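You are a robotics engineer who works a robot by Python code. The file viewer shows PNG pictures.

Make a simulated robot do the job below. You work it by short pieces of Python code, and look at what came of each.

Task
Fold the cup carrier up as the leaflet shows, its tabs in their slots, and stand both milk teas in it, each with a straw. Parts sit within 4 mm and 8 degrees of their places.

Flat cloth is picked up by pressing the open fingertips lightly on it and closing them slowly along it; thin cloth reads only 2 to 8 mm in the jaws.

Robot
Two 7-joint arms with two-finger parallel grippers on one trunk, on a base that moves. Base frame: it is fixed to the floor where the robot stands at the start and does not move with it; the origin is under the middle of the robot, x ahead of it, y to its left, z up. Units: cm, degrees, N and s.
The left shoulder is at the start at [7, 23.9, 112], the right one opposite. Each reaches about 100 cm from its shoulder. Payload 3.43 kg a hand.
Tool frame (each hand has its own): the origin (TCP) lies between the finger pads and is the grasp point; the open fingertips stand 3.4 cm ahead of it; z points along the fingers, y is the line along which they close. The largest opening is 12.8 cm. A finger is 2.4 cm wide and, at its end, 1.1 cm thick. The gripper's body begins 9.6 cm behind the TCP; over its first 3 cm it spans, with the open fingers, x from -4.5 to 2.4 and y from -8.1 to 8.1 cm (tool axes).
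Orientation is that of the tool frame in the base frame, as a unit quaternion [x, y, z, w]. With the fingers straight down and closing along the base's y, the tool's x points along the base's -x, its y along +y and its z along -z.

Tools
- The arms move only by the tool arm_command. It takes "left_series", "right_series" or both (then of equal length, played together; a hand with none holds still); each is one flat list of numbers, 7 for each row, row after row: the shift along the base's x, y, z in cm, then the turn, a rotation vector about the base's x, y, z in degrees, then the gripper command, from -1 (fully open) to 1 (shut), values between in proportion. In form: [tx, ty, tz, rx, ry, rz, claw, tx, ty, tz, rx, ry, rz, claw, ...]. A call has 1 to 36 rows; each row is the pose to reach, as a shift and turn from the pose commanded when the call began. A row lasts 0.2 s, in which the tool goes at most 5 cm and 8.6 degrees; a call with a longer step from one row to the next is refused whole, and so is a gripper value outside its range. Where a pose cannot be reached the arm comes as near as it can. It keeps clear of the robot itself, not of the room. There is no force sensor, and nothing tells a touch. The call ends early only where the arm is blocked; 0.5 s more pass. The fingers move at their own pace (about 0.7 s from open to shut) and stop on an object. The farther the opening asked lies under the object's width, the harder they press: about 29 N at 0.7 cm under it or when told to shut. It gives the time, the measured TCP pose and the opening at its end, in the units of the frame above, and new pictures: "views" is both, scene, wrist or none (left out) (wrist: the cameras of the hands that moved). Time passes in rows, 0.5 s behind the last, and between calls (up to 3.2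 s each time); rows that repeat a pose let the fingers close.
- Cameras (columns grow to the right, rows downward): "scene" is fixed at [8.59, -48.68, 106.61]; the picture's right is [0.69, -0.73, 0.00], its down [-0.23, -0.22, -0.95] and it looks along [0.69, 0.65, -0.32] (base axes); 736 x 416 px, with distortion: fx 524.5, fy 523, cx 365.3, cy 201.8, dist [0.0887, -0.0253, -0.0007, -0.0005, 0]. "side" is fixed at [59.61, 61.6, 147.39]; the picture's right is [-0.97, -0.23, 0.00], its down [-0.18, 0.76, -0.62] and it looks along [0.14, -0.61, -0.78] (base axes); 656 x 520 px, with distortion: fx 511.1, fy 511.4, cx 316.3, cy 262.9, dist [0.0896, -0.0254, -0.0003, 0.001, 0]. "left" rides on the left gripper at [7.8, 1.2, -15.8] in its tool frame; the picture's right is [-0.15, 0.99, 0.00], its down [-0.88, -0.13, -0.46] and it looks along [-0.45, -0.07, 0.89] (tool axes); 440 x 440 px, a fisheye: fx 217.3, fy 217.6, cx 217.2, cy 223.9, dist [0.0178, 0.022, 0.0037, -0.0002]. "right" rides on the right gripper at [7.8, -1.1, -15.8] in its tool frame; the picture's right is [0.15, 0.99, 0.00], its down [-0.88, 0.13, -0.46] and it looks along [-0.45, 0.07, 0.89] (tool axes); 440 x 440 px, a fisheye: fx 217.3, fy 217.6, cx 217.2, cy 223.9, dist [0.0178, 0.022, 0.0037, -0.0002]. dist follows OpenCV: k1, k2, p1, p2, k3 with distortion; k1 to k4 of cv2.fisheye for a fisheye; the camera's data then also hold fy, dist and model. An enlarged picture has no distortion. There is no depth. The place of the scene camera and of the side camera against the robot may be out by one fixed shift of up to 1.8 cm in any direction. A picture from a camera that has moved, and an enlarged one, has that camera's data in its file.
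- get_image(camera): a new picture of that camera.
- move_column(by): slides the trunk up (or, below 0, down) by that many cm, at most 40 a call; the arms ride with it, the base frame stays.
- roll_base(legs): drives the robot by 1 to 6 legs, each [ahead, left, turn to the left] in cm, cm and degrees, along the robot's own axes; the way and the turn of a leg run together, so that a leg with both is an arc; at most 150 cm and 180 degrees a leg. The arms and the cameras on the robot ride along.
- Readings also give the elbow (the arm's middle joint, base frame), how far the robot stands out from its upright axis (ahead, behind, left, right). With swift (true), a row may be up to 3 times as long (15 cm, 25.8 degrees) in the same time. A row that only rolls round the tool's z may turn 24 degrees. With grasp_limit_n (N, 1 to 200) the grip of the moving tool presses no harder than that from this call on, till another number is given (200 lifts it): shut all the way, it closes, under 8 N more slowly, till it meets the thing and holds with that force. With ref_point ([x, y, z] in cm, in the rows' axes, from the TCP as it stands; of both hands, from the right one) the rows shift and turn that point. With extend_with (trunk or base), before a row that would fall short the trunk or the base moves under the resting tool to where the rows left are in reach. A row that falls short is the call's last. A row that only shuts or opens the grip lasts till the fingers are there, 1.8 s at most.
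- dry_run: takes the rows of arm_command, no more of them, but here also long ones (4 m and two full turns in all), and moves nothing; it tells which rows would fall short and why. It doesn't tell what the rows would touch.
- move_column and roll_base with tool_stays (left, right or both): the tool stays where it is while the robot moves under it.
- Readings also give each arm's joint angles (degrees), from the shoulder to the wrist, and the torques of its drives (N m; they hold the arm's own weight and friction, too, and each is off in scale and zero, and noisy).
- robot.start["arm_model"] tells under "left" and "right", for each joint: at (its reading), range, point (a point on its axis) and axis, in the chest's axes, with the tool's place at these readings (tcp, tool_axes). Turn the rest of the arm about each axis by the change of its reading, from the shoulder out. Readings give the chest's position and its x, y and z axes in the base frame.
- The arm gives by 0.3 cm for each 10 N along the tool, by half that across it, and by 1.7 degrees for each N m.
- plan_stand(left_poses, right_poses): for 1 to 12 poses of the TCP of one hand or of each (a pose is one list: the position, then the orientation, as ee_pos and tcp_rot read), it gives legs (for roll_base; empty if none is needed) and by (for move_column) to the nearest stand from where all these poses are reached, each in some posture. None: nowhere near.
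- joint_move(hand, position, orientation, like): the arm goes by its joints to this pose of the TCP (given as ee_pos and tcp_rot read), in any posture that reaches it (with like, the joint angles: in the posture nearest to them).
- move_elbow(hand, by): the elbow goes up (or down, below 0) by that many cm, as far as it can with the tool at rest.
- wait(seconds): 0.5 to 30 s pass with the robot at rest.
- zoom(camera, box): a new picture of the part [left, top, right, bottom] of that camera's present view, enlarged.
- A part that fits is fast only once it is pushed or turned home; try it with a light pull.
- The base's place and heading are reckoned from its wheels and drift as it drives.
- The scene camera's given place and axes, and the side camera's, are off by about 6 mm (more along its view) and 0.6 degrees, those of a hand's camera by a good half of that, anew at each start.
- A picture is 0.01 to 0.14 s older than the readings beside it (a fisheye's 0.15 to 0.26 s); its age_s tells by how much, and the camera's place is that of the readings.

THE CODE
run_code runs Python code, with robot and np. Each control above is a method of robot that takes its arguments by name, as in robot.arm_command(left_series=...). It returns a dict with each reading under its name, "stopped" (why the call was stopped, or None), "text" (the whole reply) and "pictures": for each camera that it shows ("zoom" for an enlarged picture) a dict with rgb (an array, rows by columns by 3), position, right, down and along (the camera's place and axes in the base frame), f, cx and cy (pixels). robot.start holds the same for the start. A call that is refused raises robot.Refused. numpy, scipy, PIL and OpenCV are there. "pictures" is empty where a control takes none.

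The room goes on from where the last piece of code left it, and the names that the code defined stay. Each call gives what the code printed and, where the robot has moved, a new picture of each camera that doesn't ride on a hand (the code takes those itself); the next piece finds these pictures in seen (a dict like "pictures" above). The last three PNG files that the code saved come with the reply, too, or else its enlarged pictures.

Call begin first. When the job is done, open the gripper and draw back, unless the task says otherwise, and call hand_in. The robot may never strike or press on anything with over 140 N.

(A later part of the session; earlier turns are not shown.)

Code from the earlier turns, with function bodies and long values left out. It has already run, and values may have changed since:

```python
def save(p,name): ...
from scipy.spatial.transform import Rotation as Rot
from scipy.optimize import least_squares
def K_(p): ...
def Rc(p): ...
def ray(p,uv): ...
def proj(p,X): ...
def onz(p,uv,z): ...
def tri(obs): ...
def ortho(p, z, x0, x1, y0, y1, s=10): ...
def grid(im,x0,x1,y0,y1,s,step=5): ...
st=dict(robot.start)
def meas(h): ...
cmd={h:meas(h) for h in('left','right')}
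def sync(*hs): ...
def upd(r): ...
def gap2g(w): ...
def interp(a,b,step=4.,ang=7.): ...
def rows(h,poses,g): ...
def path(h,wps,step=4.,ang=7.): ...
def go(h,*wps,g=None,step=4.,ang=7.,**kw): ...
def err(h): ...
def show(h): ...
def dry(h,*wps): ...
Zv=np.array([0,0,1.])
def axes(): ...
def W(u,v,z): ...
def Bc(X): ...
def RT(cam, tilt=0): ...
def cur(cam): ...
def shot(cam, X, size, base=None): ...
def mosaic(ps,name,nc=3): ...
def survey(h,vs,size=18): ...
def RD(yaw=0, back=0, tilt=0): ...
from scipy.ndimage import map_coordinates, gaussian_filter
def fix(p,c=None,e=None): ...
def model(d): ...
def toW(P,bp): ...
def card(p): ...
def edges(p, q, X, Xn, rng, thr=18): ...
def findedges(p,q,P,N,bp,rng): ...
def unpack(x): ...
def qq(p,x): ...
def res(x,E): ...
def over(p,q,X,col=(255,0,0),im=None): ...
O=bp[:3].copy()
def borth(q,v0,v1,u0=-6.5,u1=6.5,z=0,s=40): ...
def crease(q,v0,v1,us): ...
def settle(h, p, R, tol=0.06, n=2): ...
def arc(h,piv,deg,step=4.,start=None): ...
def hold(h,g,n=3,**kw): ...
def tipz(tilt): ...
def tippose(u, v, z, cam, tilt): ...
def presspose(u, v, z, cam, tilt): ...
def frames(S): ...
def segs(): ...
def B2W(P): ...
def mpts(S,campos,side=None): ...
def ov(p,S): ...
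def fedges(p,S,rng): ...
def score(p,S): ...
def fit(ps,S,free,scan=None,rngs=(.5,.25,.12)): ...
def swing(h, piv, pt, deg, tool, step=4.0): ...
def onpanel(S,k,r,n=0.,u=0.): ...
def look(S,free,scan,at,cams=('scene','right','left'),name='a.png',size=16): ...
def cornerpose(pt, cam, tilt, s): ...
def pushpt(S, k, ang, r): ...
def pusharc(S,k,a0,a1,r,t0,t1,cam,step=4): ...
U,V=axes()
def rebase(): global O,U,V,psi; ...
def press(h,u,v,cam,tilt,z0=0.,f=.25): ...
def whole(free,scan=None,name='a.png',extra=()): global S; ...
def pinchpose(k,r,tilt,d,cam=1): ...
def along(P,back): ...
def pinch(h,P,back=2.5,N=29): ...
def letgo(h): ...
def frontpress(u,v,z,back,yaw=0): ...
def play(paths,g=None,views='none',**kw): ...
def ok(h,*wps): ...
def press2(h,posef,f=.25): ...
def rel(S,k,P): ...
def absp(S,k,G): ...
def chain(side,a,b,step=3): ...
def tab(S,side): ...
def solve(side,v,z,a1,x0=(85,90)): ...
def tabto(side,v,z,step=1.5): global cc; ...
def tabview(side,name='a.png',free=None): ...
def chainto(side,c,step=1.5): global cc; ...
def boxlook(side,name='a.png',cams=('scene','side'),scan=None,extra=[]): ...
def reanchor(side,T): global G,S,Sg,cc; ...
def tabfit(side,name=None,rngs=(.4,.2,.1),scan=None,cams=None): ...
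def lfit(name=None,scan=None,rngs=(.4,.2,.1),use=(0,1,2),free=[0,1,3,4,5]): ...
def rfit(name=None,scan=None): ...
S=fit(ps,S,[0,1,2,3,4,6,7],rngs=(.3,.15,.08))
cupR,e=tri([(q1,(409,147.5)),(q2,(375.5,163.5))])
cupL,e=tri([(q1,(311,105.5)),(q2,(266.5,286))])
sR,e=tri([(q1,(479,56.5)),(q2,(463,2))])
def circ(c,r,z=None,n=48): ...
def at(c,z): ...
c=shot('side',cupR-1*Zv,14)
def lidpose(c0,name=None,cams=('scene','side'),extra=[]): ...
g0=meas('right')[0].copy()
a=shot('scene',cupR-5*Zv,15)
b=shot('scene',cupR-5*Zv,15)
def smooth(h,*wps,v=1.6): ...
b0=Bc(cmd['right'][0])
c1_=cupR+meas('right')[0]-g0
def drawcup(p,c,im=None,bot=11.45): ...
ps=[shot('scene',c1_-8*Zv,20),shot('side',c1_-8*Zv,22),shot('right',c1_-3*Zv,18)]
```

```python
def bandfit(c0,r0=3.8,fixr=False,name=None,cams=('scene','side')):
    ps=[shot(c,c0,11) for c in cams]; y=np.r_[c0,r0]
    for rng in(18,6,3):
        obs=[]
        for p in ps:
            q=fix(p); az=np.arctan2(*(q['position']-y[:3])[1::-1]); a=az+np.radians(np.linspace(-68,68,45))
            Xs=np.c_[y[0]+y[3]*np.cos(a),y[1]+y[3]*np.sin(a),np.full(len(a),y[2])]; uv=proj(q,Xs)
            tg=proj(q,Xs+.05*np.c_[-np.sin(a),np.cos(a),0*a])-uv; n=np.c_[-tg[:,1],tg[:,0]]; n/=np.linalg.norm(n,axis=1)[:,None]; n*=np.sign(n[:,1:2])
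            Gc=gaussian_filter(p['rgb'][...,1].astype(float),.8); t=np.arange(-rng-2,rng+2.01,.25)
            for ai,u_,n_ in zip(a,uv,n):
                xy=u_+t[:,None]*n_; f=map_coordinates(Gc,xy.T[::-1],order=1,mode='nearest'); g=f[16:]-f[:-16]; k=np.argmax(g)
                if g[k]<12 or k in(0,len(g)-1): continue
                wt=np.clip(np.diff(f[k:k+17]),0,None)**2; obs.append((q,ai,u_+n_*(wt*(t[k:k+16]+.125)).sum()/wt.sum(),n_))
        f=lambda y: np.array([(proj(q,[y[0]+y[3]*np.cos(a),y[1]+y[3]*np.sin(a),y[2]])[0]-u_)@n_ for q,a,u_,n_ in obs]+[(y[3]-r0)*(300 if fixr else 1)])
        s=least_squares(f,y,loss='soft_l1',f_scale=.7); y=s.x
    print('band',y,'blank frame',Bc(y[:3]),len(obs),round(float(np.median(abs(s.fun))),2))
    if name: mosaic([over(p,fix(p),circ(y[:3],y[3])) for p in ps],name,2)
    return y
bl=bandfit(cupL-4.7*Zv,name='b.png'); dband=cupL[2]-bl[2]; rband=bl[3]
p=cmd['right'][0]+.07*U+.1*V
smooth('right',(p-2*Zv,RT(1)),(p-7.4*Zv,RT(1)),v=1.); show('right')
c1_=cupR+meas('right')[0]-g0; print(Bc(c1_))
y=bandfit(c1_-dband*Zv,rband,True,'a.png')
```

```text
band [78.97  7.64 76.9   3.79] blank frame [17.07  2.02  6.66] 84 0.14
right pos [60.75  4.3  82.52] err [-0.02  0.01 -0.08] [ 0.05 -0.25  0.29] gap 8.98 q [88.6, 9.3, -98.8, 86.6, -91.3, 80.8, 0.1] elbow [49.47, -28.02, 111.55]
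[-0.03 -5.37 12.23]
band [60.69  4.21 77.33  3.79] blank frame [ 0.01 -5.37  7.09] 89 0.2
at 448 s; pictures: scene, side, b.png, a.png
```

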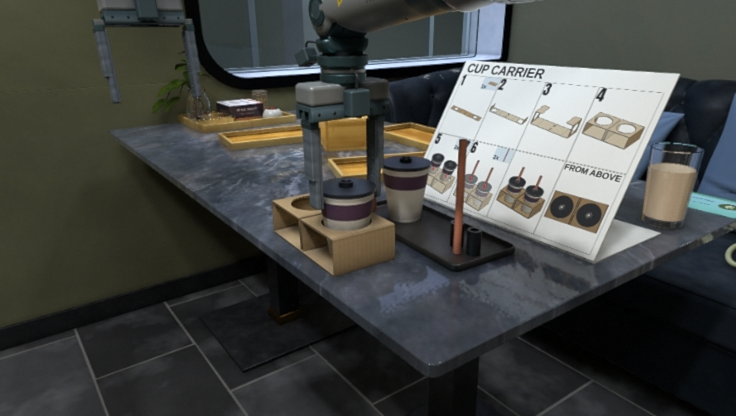

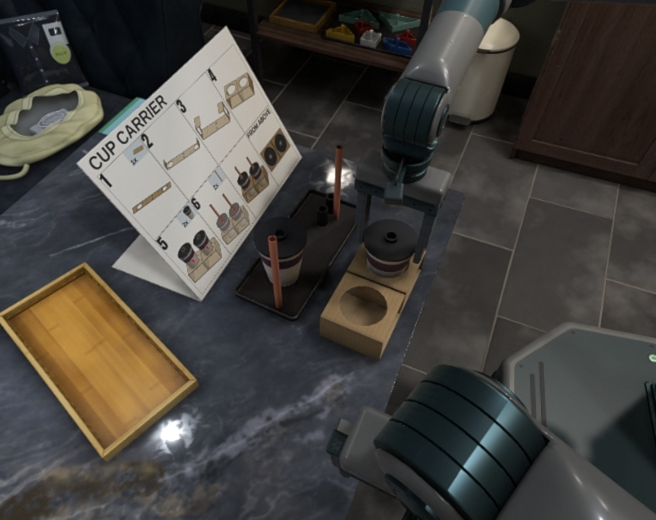

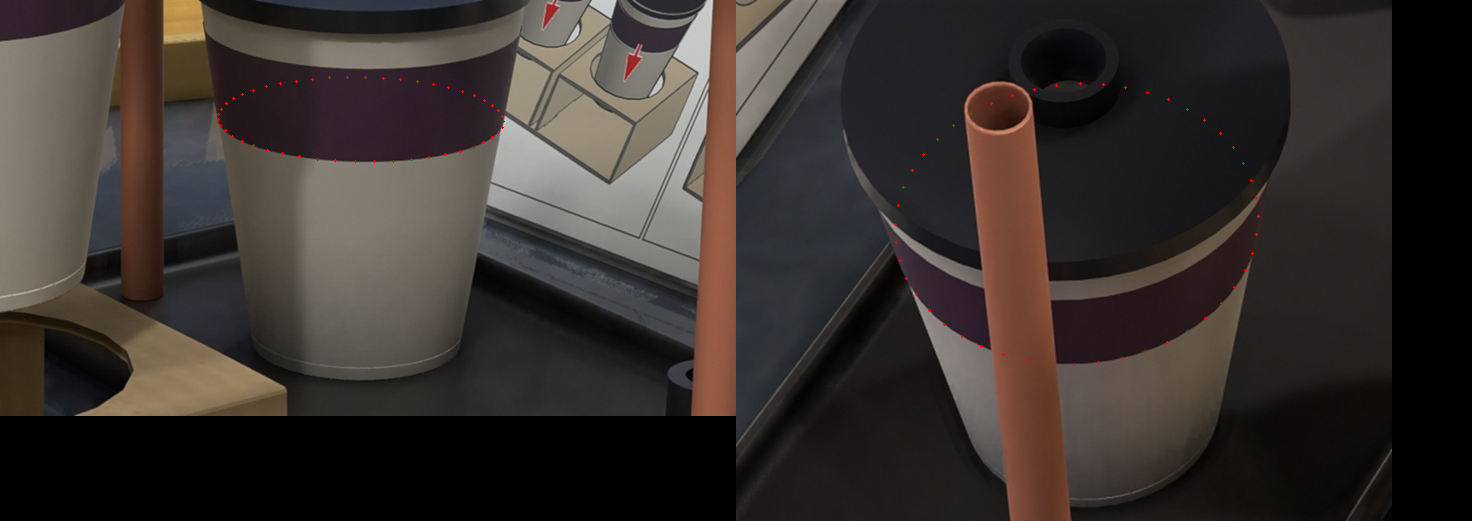

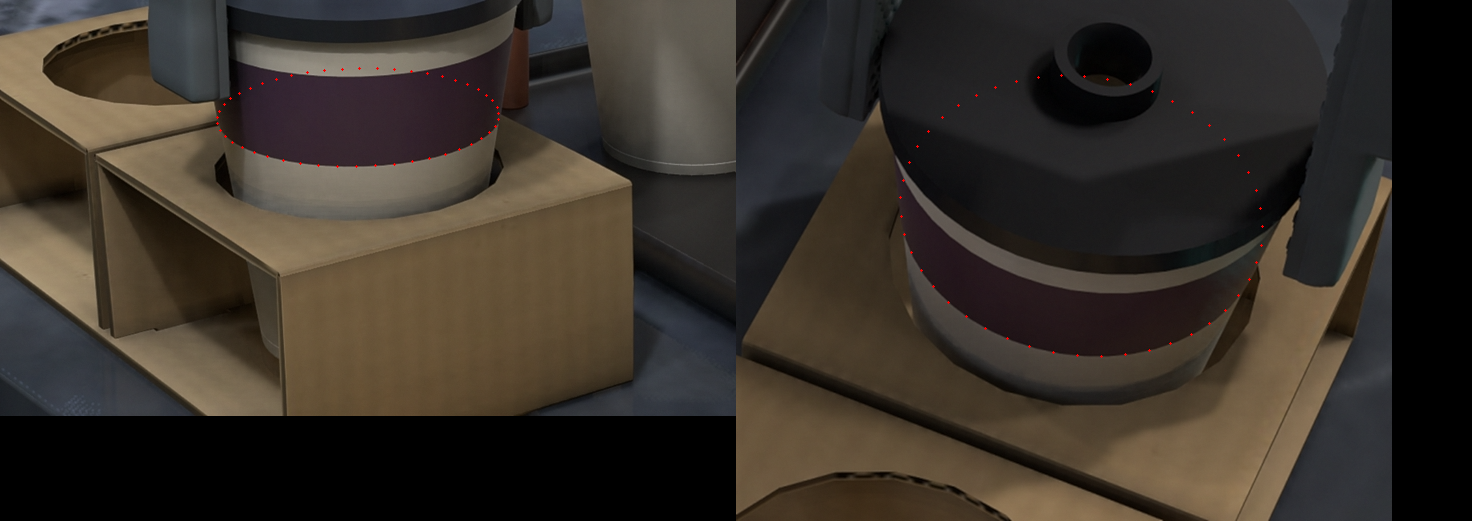

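```python
def setdown(h,y):
    for dz in(.45,.2,.2,.2,.15):
        go(h,(cmd[h][0]-dz*Zv,cmd[h][1]),step=.25); y2=bandfit(y[:3]-dz*.6*Zv,rband,True); print(err(h)[0]); d=y[2]-y2[2]; y=y2
        if d<.06 and y[2]-O[2]<6.7: break
    return y
y=setdown('right',y)
hold('right',gap2g(10.8),4)
go('right',(cmd['right'][0]+8*Zv,RT(1)),step=2); sync('right')
yR=bandfit(y[:3],rband,True,'a.png')
```

```text
band [60.7   4.29 76.88  3.79] blank frame [-0.   -5.29  6.65] 89 0.22
[ 0.06 -0.09 -0.19]
band [60.74  4.27 76.68  3.79] blank frame [ 0.04 -5.3   6.44] 89 0.21
[ 0.04 -0.03 -0.12]
band [60.76  4.29 76.67  3.79] blank frame [ 0.05 -5.28  6.44] 89 0.21
[ 0.05 -0.02  0.08]
band [60.75  4.28 76.67  3.79] blank frame [ 0.05 -5.29  6.44] 89 0.2
at 453 s; pictures: scene, side, a.png
```

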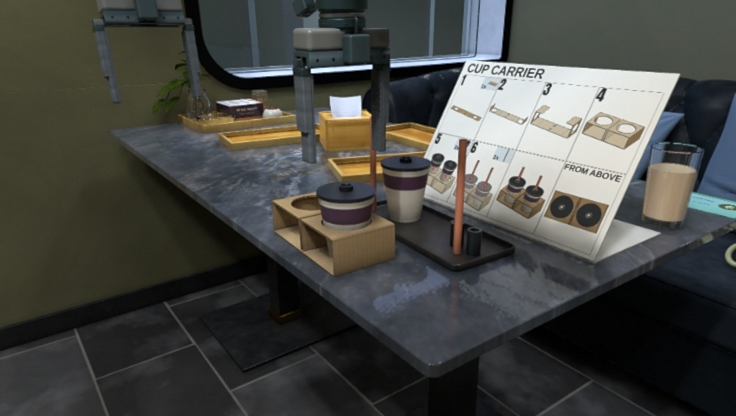

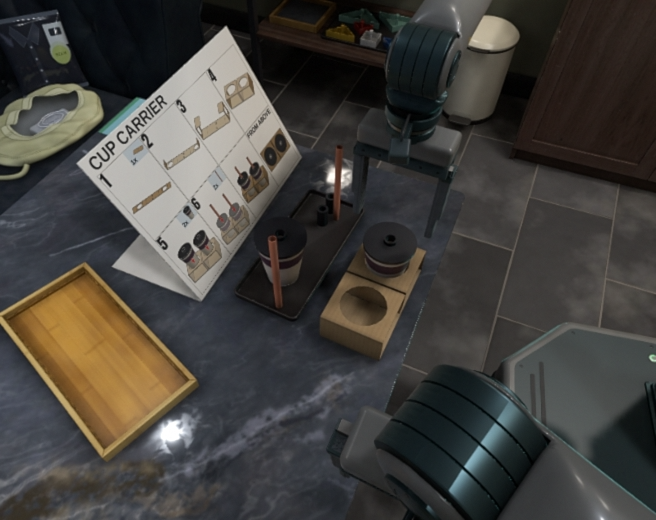

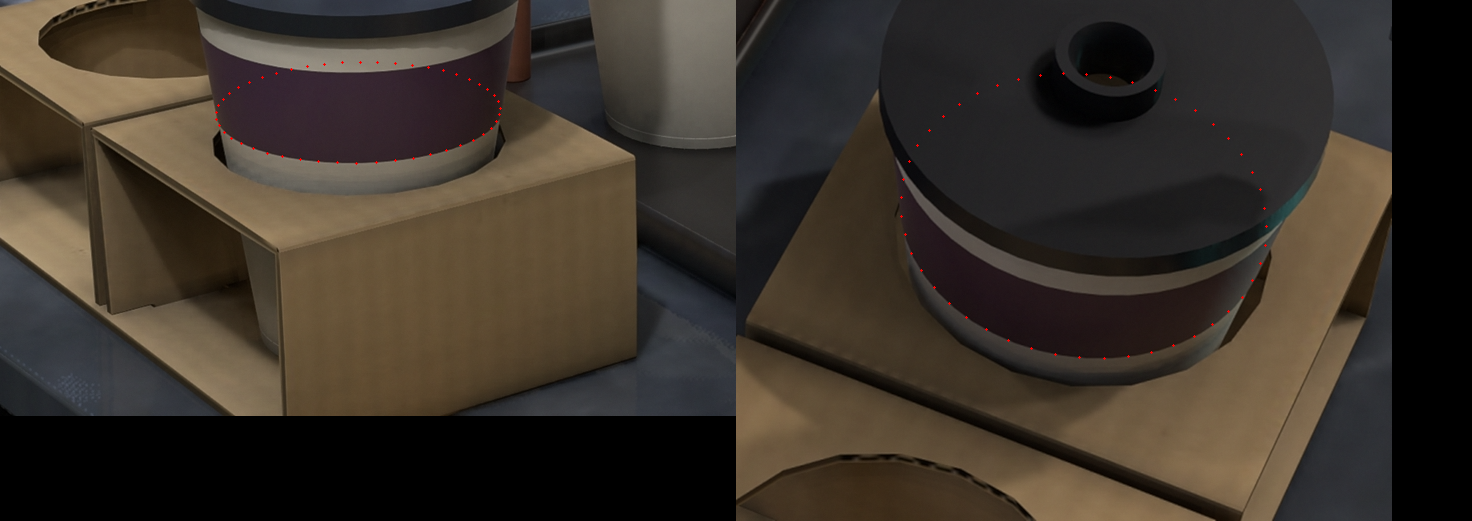

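```python
go('right',(W(-2,-8,25),RT(1)),(W(-14,-30,27),RT(1)))
cL=np.r_[bl[:2],cupL[2]]
wp=[(W(0,12,27),RT(1)),(at(cL,96.5),RT(1))]; ok('left',*wp)
go('left',*wp,g=gap2g(11)); sync('left')
go('left',(at(cL,87),RT(1)),step=2); show('left')
a=shot('left',cL,18); b=shot('scene',cL,16); c=shot('side',cL,22)
mosaic([drawcup(p,cL) for p in(a,b,c)],'a.png',2)
```

```text
left pos [78.89  7.87 87.06] err [-0.08  0.23  0.06] [ 0.23 -0.11 -0.13] gap 11.02 q [90.7, 7.3, -98.2, 45.8, 95.9, -84.4, -64.6] elbow [50.13, 26.19, 113.77]
at 461 s; pictures: scene, side, a.png
```

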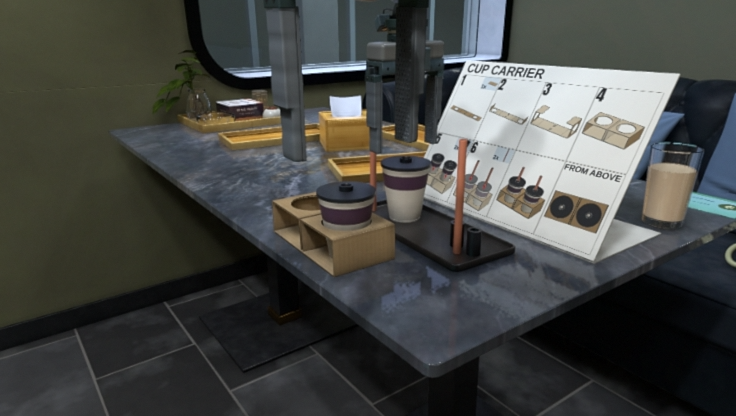

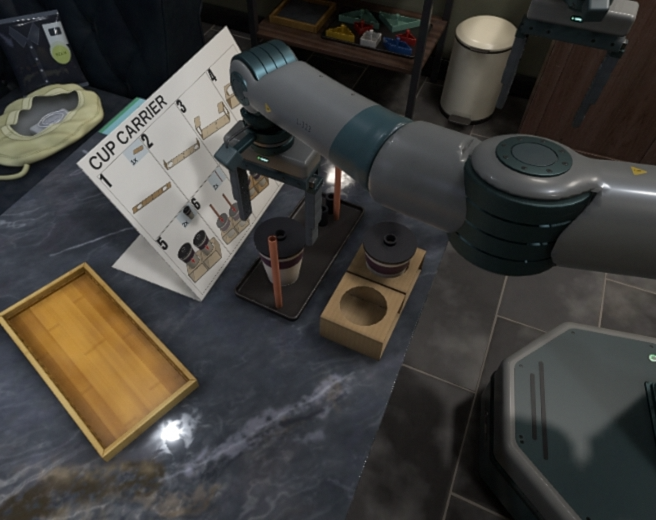

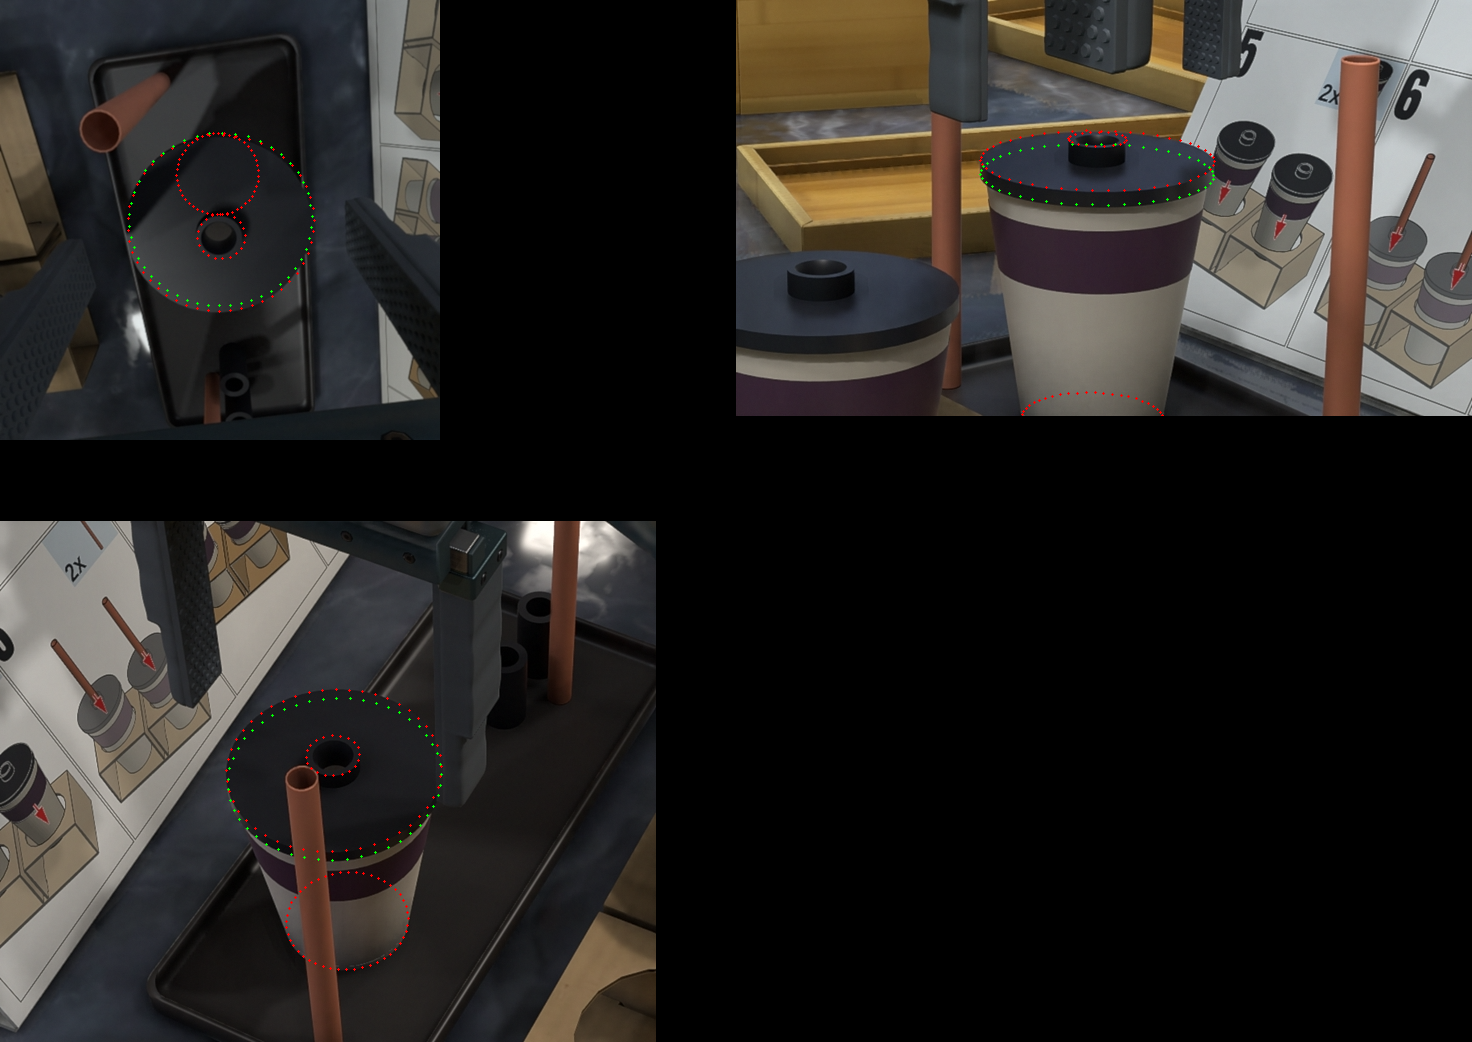

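```python
go('left',(at(cL,82.0)+[0,-.18,0],RT(1)),step=1.5); show('left')
hold('left',gap2g(9.6),2,grasp_limit_n=28); hold('left',1,5); show('left')
g0=meas('left')[0].copy()
go('left',(cmd['left'][0]+1.1*Zv,RT(1)),step=.3); show('left')
c1_=cL+meas('left')[0]-g0
y=bandfit(c1_-dband*Zv,rband,True,'a.png'); print(bl)
```

```text
left pos [78.81  8.01 82.09] err [-0.16  0.55  0.09] [ 0.05 -0.25 -0.13] gap 11.02 q [88.3, 6.6, -101.3, 44.6, 96.8, -80.4, -65.2] elbow [50.05, 25.49, 111.11]
left pos [78.78  7.76 81.94] err [-0.19  0.3  -0.06] [ 0.14 -0.18  0.03] gap 8.96 q [88.2, 6.5, -101.3, 44.5, 96.6, -80.5, -65.1] elbow [50.04, 25.7, 110.89]
left pos [78.9   7.76 83.08] err [-0.07  0.3  -0.02] [ 0.16 -0.02  0.03] gap 8.96 q [88.9, 6.4, -100.7, 44.3, 96.7, -81.5, -65.2] elbow [49.79, 25.77, 111.53]
band [78.94  7.63 77.95  3.79] blank frame [17.05  2.    7.71] 79 0.1
[78.97  7.64 76.9   3.79]
at 466 s; pictures: scene, side, a.png
```

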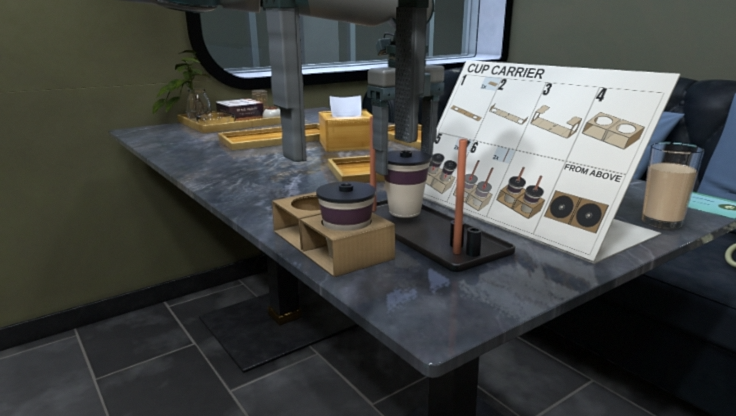

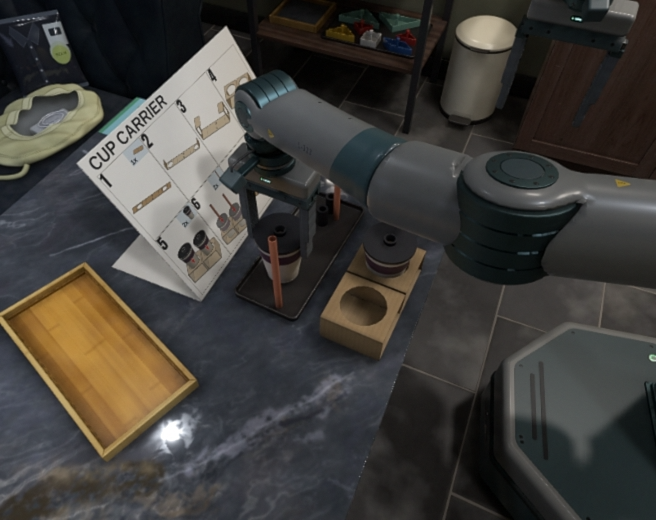

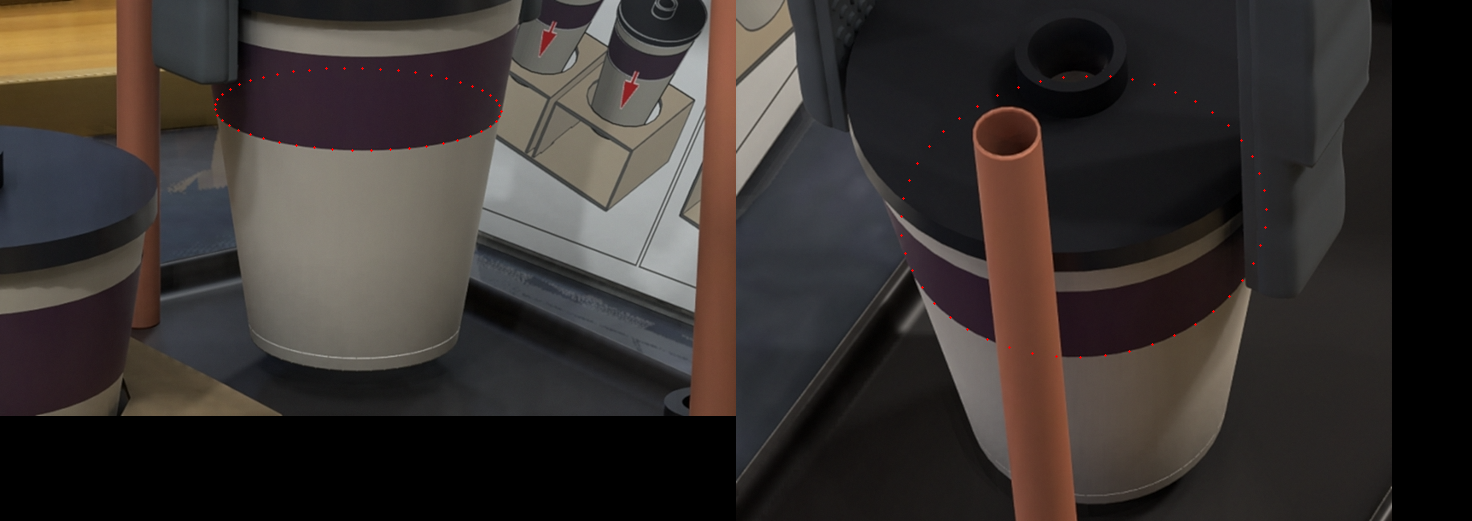

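```python
off=cmd['left'][0]-y[:3]; b0=Bc(y[:3])
def cupto(u,v,z): return W(u,v,z)+off,RT(1)
wp=[cupto(16.8,1.2,14.5),cupto(7.5,1.4,14.5),cupto(0,5.38,14.5)]; ok('left',*wp)
smooth('left',*wp); show('left')
y=bandfit(W(0,5.38,14.5),rband,True,'a.png')
mosaic([shot('left',W(0,5.38,12),20),shot('scene',W(0,4,9),22)],'b.png')
```

```text
left pos [63.01 14.91 89.81] err [-0.08  0.38 -0.08] [0.02 0.16 0.03] gap 8.96 q [96.9, 31.5, -100.3, 96.3, 95.0, -82.7, -38.7] elbow [44.84, 43.62, 117.8]
band [62.94 14.68 84.84  3.79] blank frame [-0.11  5.34 14.6 ] 71 0.16
at 471 s; pictures: scene, side, a.png, b.png
```

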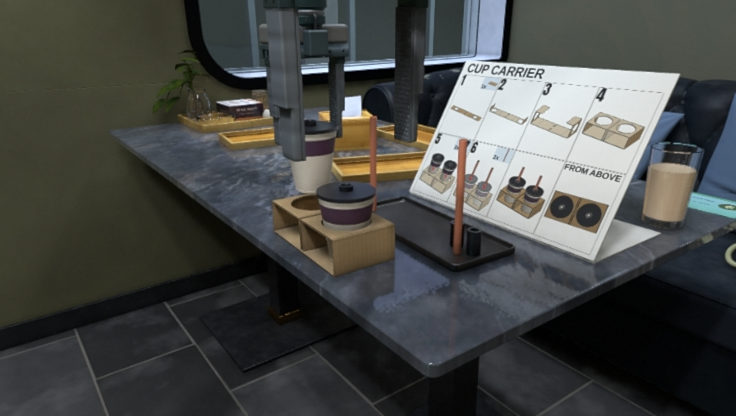

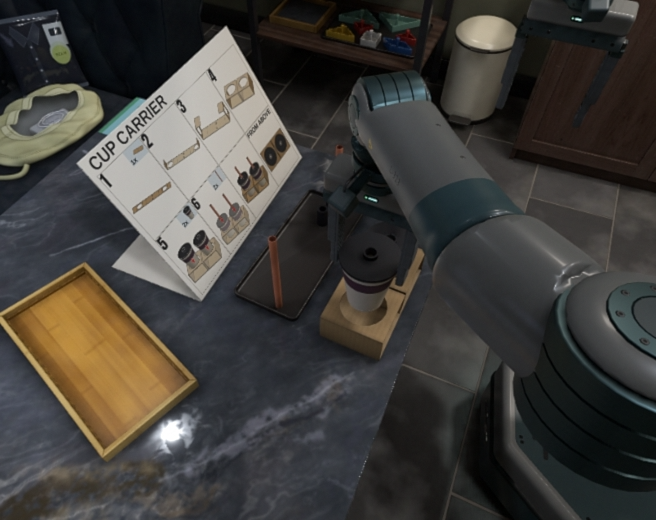

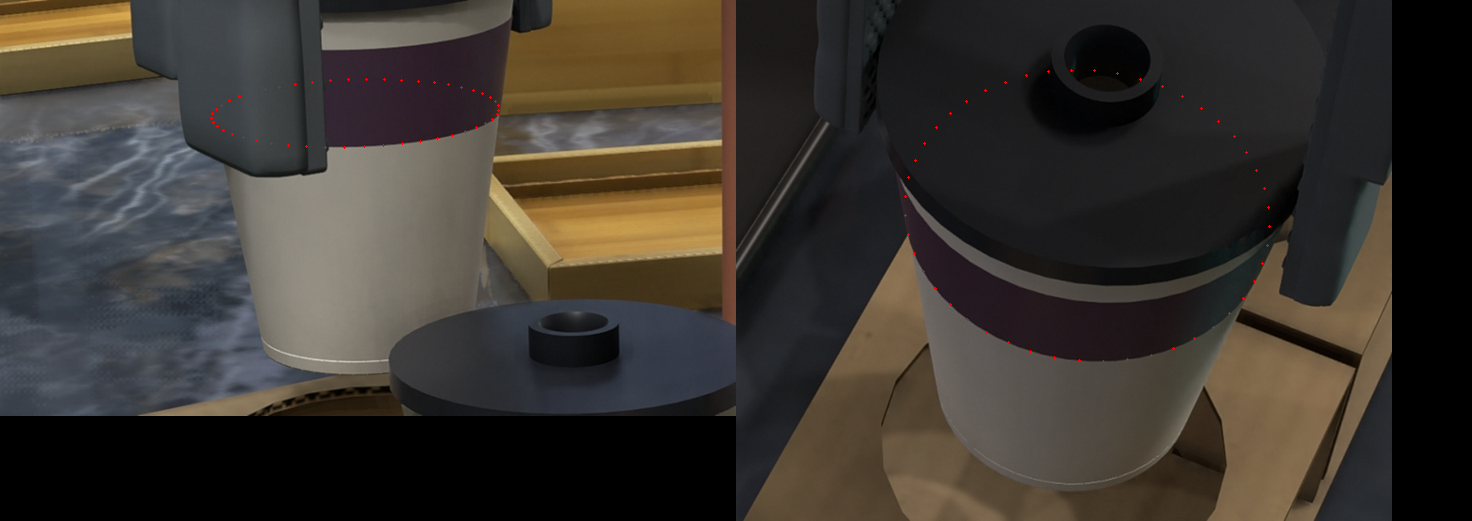

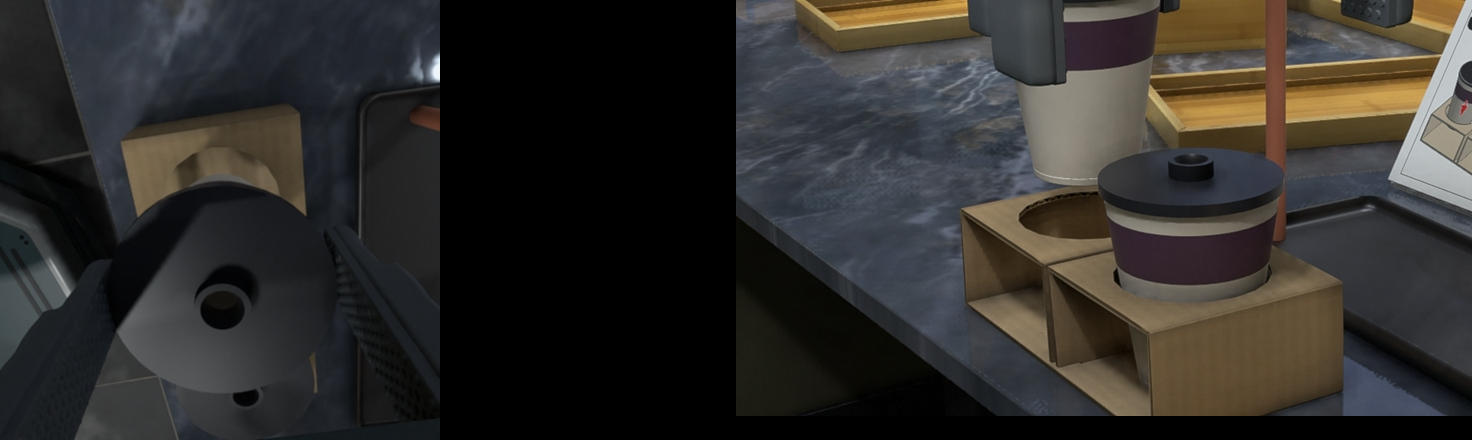

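```python
p=cmd['left'][0]+.08*U
smooth('left',(p-2*Zv,RT(1)),(p-7.3*Zv,RT(1)),v=1.); show('left')
y=bandfit(W(0,5.35,7.25),rband,True,'a.png')
```

```text
left pos [63.05 14.99 82.51] err [-0.12  0.47 -0.08] [-0.14  0.18  0.03] gap 8.96 q [90.5, 30.9, -102.0, 95.1, 89.2, -78.2, -38.5] elbow [45.4, 43.16, 113.46]
band [62.97 14.73 77.54  3.79] blank frame [-0.09  5.39  7.3 ] 71 0.13
at 475 s; pictures: scene, side, a.png
```

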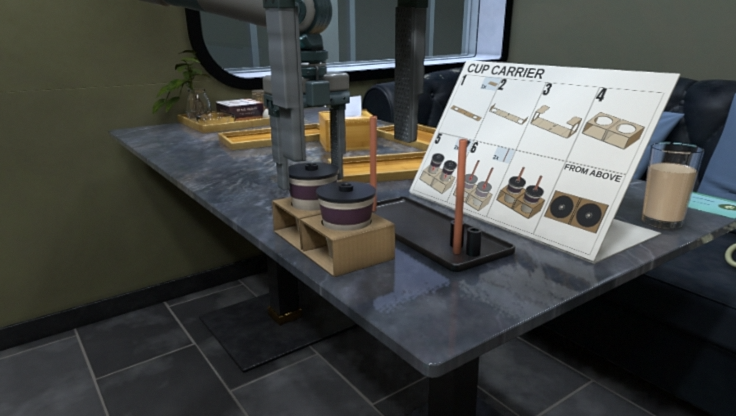

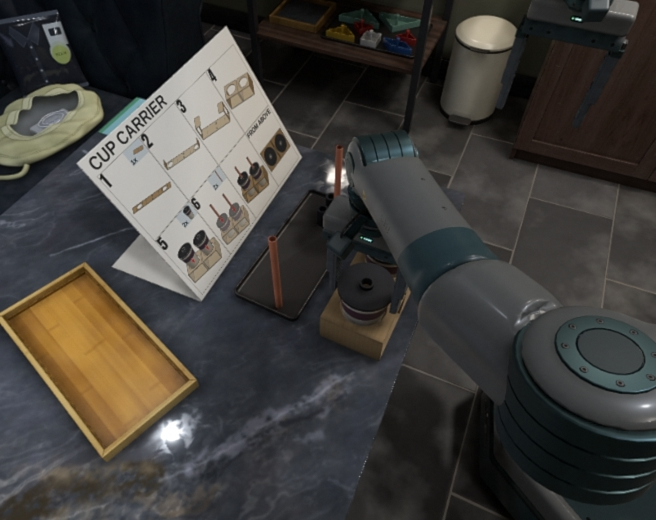

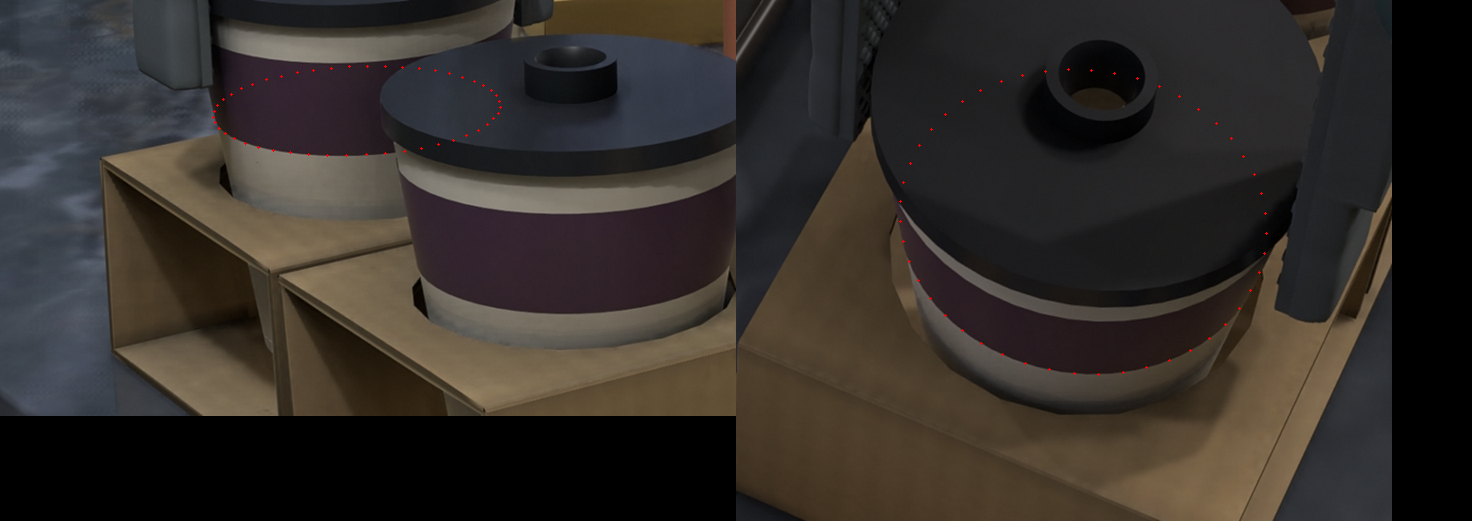

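```python
go('left',(cmd['left'][0]+.1*U-.07*V-.2*Zv,RT(1))); y=bandfit(y[:3]-.2*Zv,rband,True)
y=setdown('left',y)
hold('left',gap2g(10.8),4)
go('left',(cmd['left'][0]+8*Zv,RT(1)),step=2); sync('left')
go('left',(W(-4,10,25),RT(1)),(W(-16,34,25),RT(1,10)))
go('right',(W(-10,-36,32),RT(1)))
yL=bandfit(y[:3],rband,True); yR=bandfit(yR[:3],rband,True)
ps=[shot('scene',W(0,-4,3),15),shot('scene',W(0,4,3),15),shot('side',W(0,-4,3),18),shot('side',W(0,4,3),18)]
T=fit(ps,S,[0,1,2,3,4,6,7],rngs=(.3,.15,.08)); mosaic([ov(p,T) for p in ps],'a.png',2)
```

```text
band [63.02 14.68 77.32  3.79] blank frame [-0.04  5.35  7.08] 72 0.12
band [63.06 14.68 76.83  3.79] blank frame [0.   5.37 6.59] 74 0.14
[-0.01  0.37 -0.12]
band [63.08 14.59 76.74  3.79] blank frame [0.04 5.27 6.5 ] 74 0.13
[-0.04  0.38  0.09]
band [63.06 14.59 76.69  3.79] blank frame [0.02 5.28 6.46] 71 0.13
[-0.05  0.37  0.28]
band [63.06 14.56 76.68  3.79] blank frame [0.03 5.24 6.44] 73 0.17
band [60.75  4.28 76.67  3.79] blank frame [ 0.05 -5.29  6.43] 69 0.26
fit [-0.01  0.01 -0.01 92.02 87.99 91.37 90.8  89.21 91.34] n 472 med 0.37
at 484 s; pictures: scene, side, a.png
```

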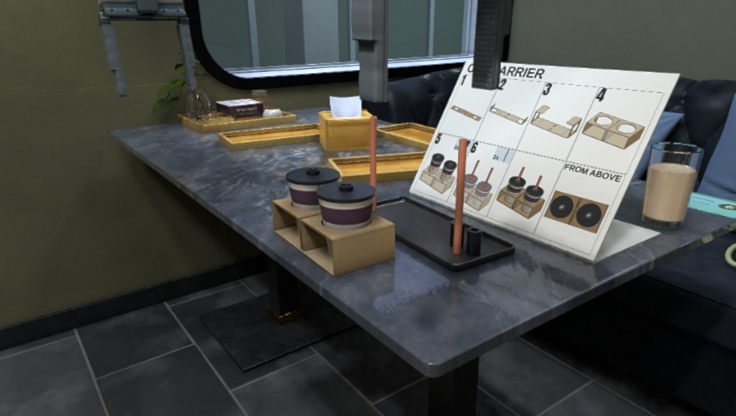

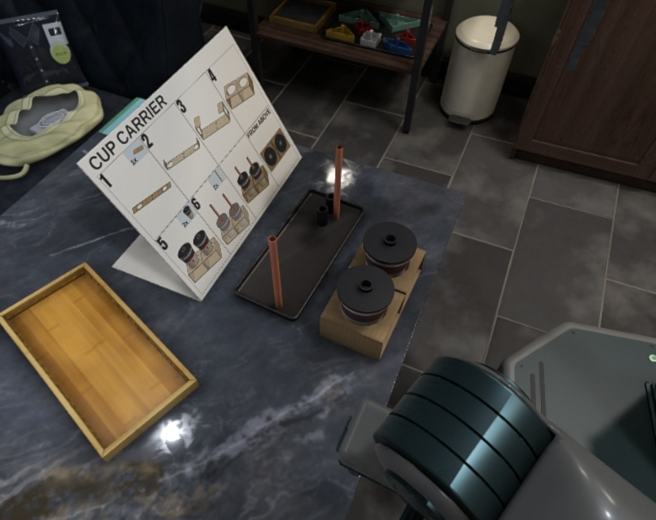

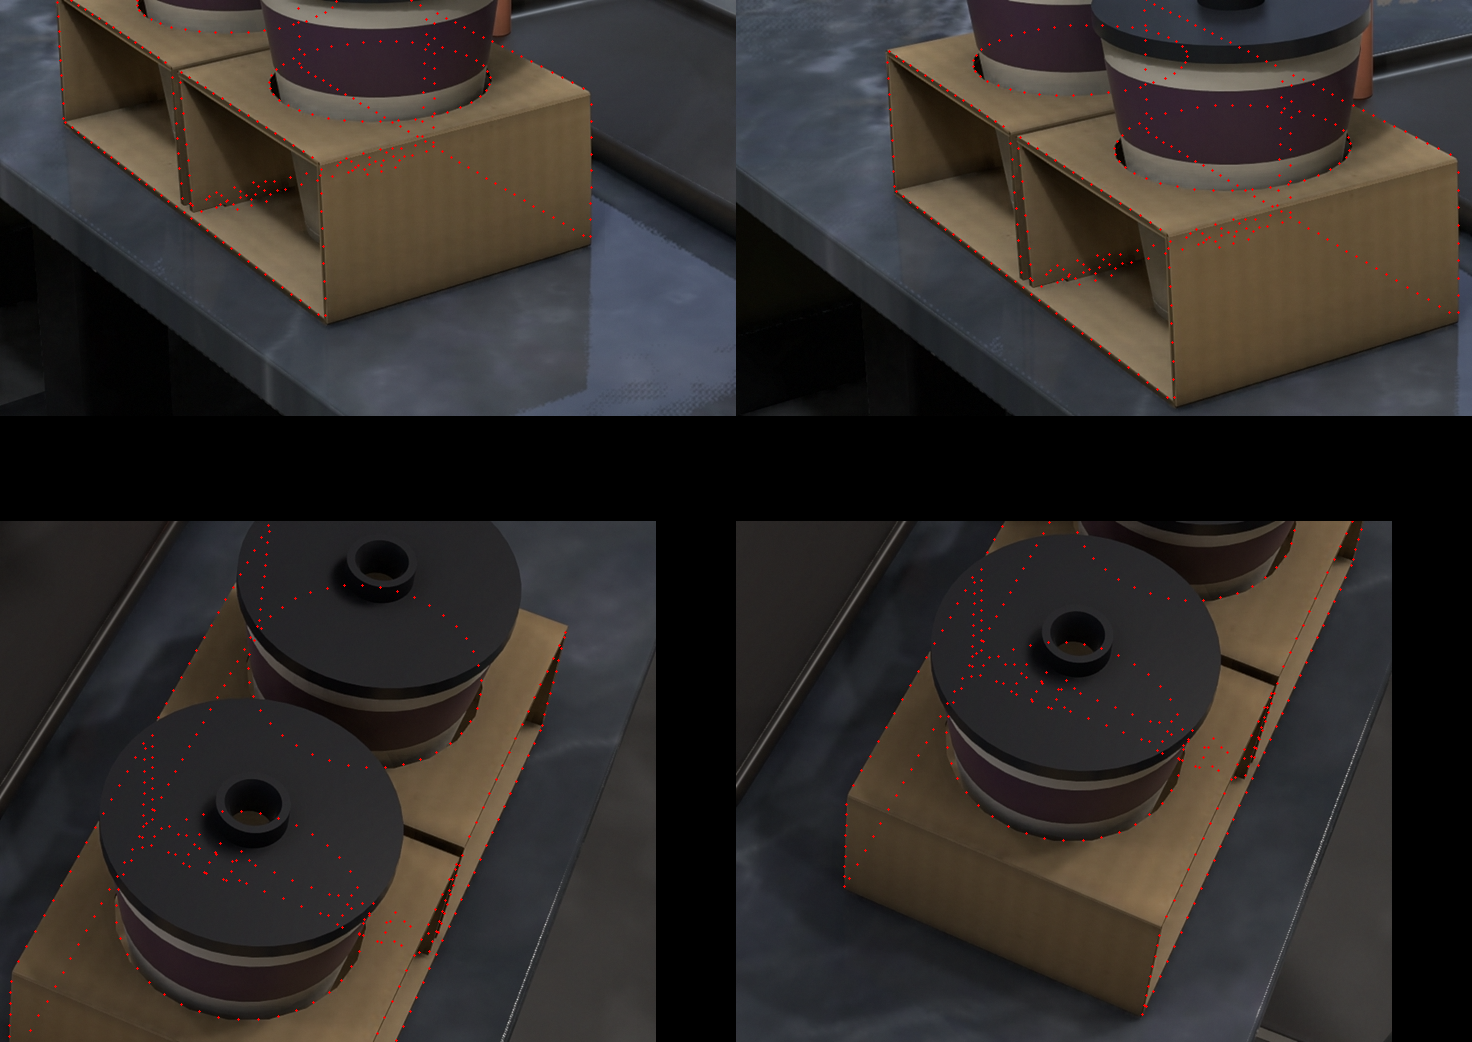

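```python
bossR=np.r_[yR[:2],yR[2]+dband]; bossL=np.r_[yL[:2],yL[2]+dband]; print(bossR,bossL)
wp=[(W(4,-22,28),RT(1)),(at(sR,96),RT(1))]
ok('right',*wp,(at(sR,88.5),RT(1)),(at(sR,97),RT(1)),(at(bossR,101.5),RT(1)),(at(bossR,88),RT(1)))
go('right',*wp,g=gap2g(3.6)); sync('right')
go('right',(at(sR,93),RT(1)),step=1.5); show('right')
def drawstraw(p,top,im=None):
    q=fix(p); im=over(p,q,circ(top,.6,n=16),(0,255,0),im=im); return over(p,q,circ(top,.6,top[2]-18,n=16),(0,255,0),im=im)
def drawtips(p,h,im=None):
    P0,R=meas(h); g=st[h+'_finger_gap']/2
    return over(p,fix(p),np.array([P0+R.apply([x_,s*g,3.4]) for s in(1,-1) for x_ in np.linspace(-1.2,1.2,7)]),(255,255,0),im=im)
ps=[shot('right',sR,8),shot('scene',sR+Zv,9),shot('side',sR+Zv,10)]
mosaic([drawtips(p,'right',drawstraw(p,sR)) for p in ps],'a.png',2)
```

```text
[60.75  4.28 81.74] [63.06 14.56 81.74]
right pos [72.32 -8.55 93.04] err [-0.07 -0.16  0.04] [ 0.07 -0.09 -0.13] gap 3.54 q [94.0, 17.1, -92.6, 69.8, -86.1, 89.7, -24.5] elbow [48.84, -33.29, 116.8]
at 488 s; pictures: scene, side, a.png
```

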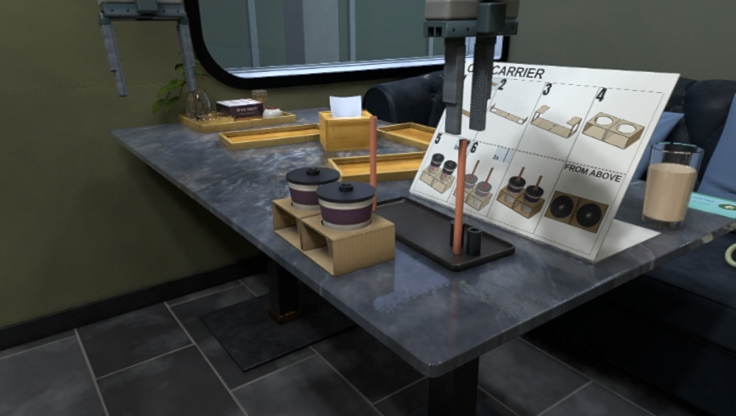

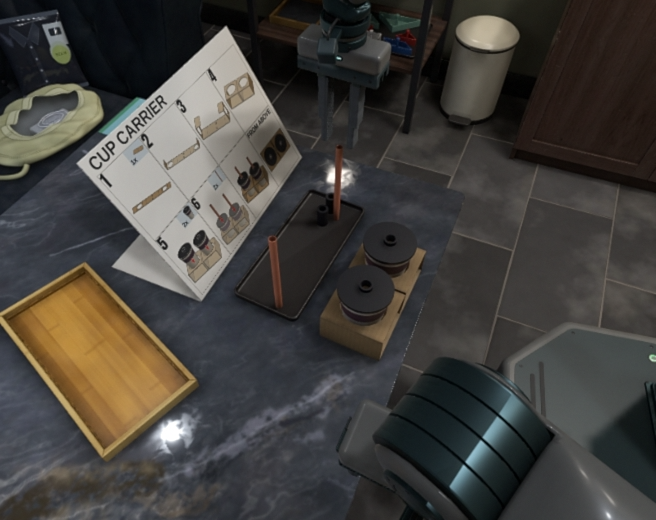

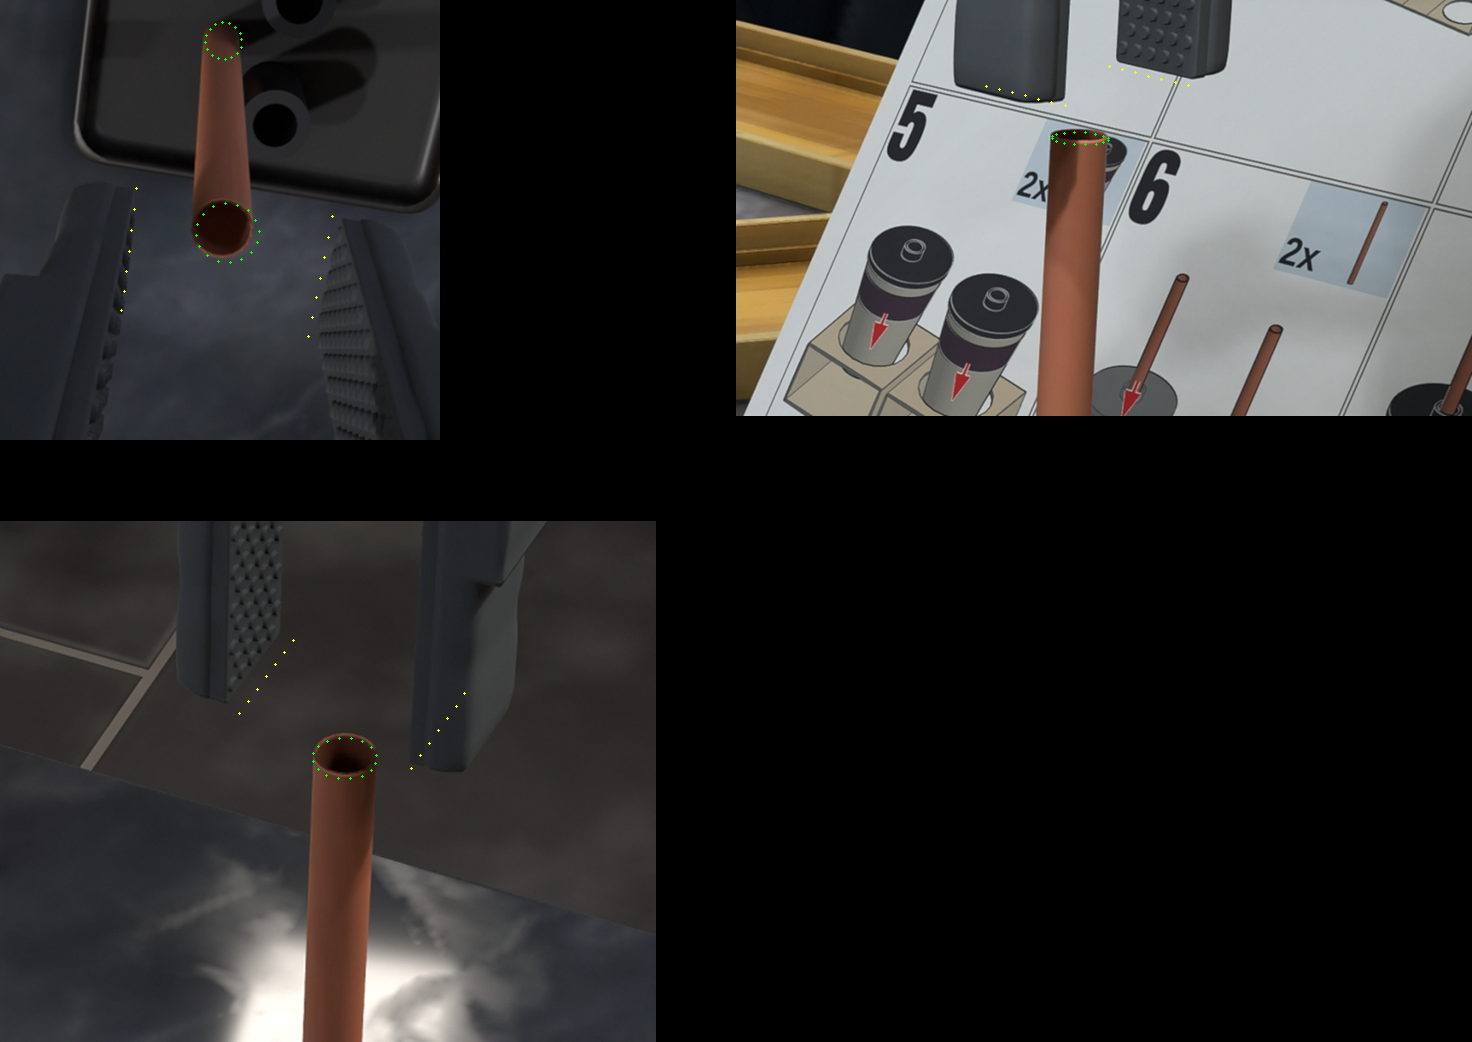

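```python
def strawfit(c,z0,z1,name=None,cams=('scene','side')):
    # axis of the straw between heights z0 and z1, near xy c
    mid=np.r_[c[:2],(z0+z1)/2]; ps=[shot(k,mid,max(9,(z1-z0)+3)) for k in cams]; obs=[]
    for p in ps:
        q=fix(p); I=p['rgb'].astype(float); M=gaussian_filter((I[...,0]-I[...,1])/(I[...,0]+8),.7)*(I[...,0]>I[...,2]*1.3)
        for z in np.linspace(z0,z1,24):
            u,v=proj(q,[c[0],c[1],z])[0]; sc=q['f']/((np.r_[c[:2],z]-q['position'])@q['along']); v=int(round(v))
            if not 0<=v<M.shape[0]: continue
            a=max(0,int(u-1.7*sc)); row=M[v,a:int(u+1.7*sc)]; k=np.where(row>.24)[0]
            if len(k) and .95*sc<len(k)<1.5*sc and k[-1]-k[0]<len(k)+3: obs.append((q,z,a+(k[0]+k[-1])/2,v))
    def f(y):
        r=[]
        for q,z,u,v in obs:
            A,B=proj(q,[[y[0]+y[2]*(t-z0),y[1]+y[3]*(t-z0),t] for t in(z-1,z+1)]); d=(B-A)/np.linalg.norm(B-A); r.append((u-A[0])*d[1]-(v-A[1])*d[0])
        return np.array(r)
    s=least_squares(f,[c[0],c[1],0,0],loss='soft_l1'); y=s.x
    print('straw at z0',y[:2],'lean deg',np.degrees(y[2:]),len(obs),round(float(np.median(abs(s.fun))),2))
    if name: mosaic([over(p,fix(p),np.array([[y[0]+y[2]*(t-z0),y[1]+y[3]*(t-z0),t] for t in np.arange(z0,z1,.5)]),(0,255,0)) for p in ps],name,2)
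    return y
y0=strawfit(sR,75,87)
go('right',(at(sR,88.5)+[0,.12,0],RT(1)),step=1.2); show('right')
hold('right',gap2g(2.2),2,grasp_limit_n=18); hold('right',gap2g(1.5),2); hold('right',1,5); show('right')
gz=meas('right')[0][2]
smooth('right',(cmd['right'][0]+6*Zv,RT(1)),v=1.2); show('right')
y1=strawfit(sR,78,90,'a.png')
```

```text
straw at z0 [72.42 -8.32] lean deg [-0.24 -0.15] 43 0.2
right pos [72.48 -8.1  88.5 ] err [0.09 0.17 0.  ] [ 0.07 -0.09 -0.13] gap 3.54 q [90.7, 16.7, -93.8, 69.4, -88.3, 86.5, -24.4] elbow [48.92, -33.02, 114.09]
right pos [72.53 -8.28 88.53] err [ 0.14 -0.01  0.03] [ 0.07 -0.09  0.03] gap 1.1 q [90.6, 16.8, -93.8, 69.5, -88.4, 86.5, -24.5] elbow [49.12, -32.92, 114.15]
right pos [72.33 -8.23 94.48] err [-0.06  0.04 -0.02] [ 0.05 -0.25  0.03] gap 1.1 q [95.1, 16.8, -92.8, 69.6, -85.2, 90.0, -24.6] elbow [48.93, -33.12, 118.07]
straw at z0 [72.52 -8.42] lean deg [-0.42 -0.24] 43 0.18
at 496 s; pictures: scene, side, a.png
```

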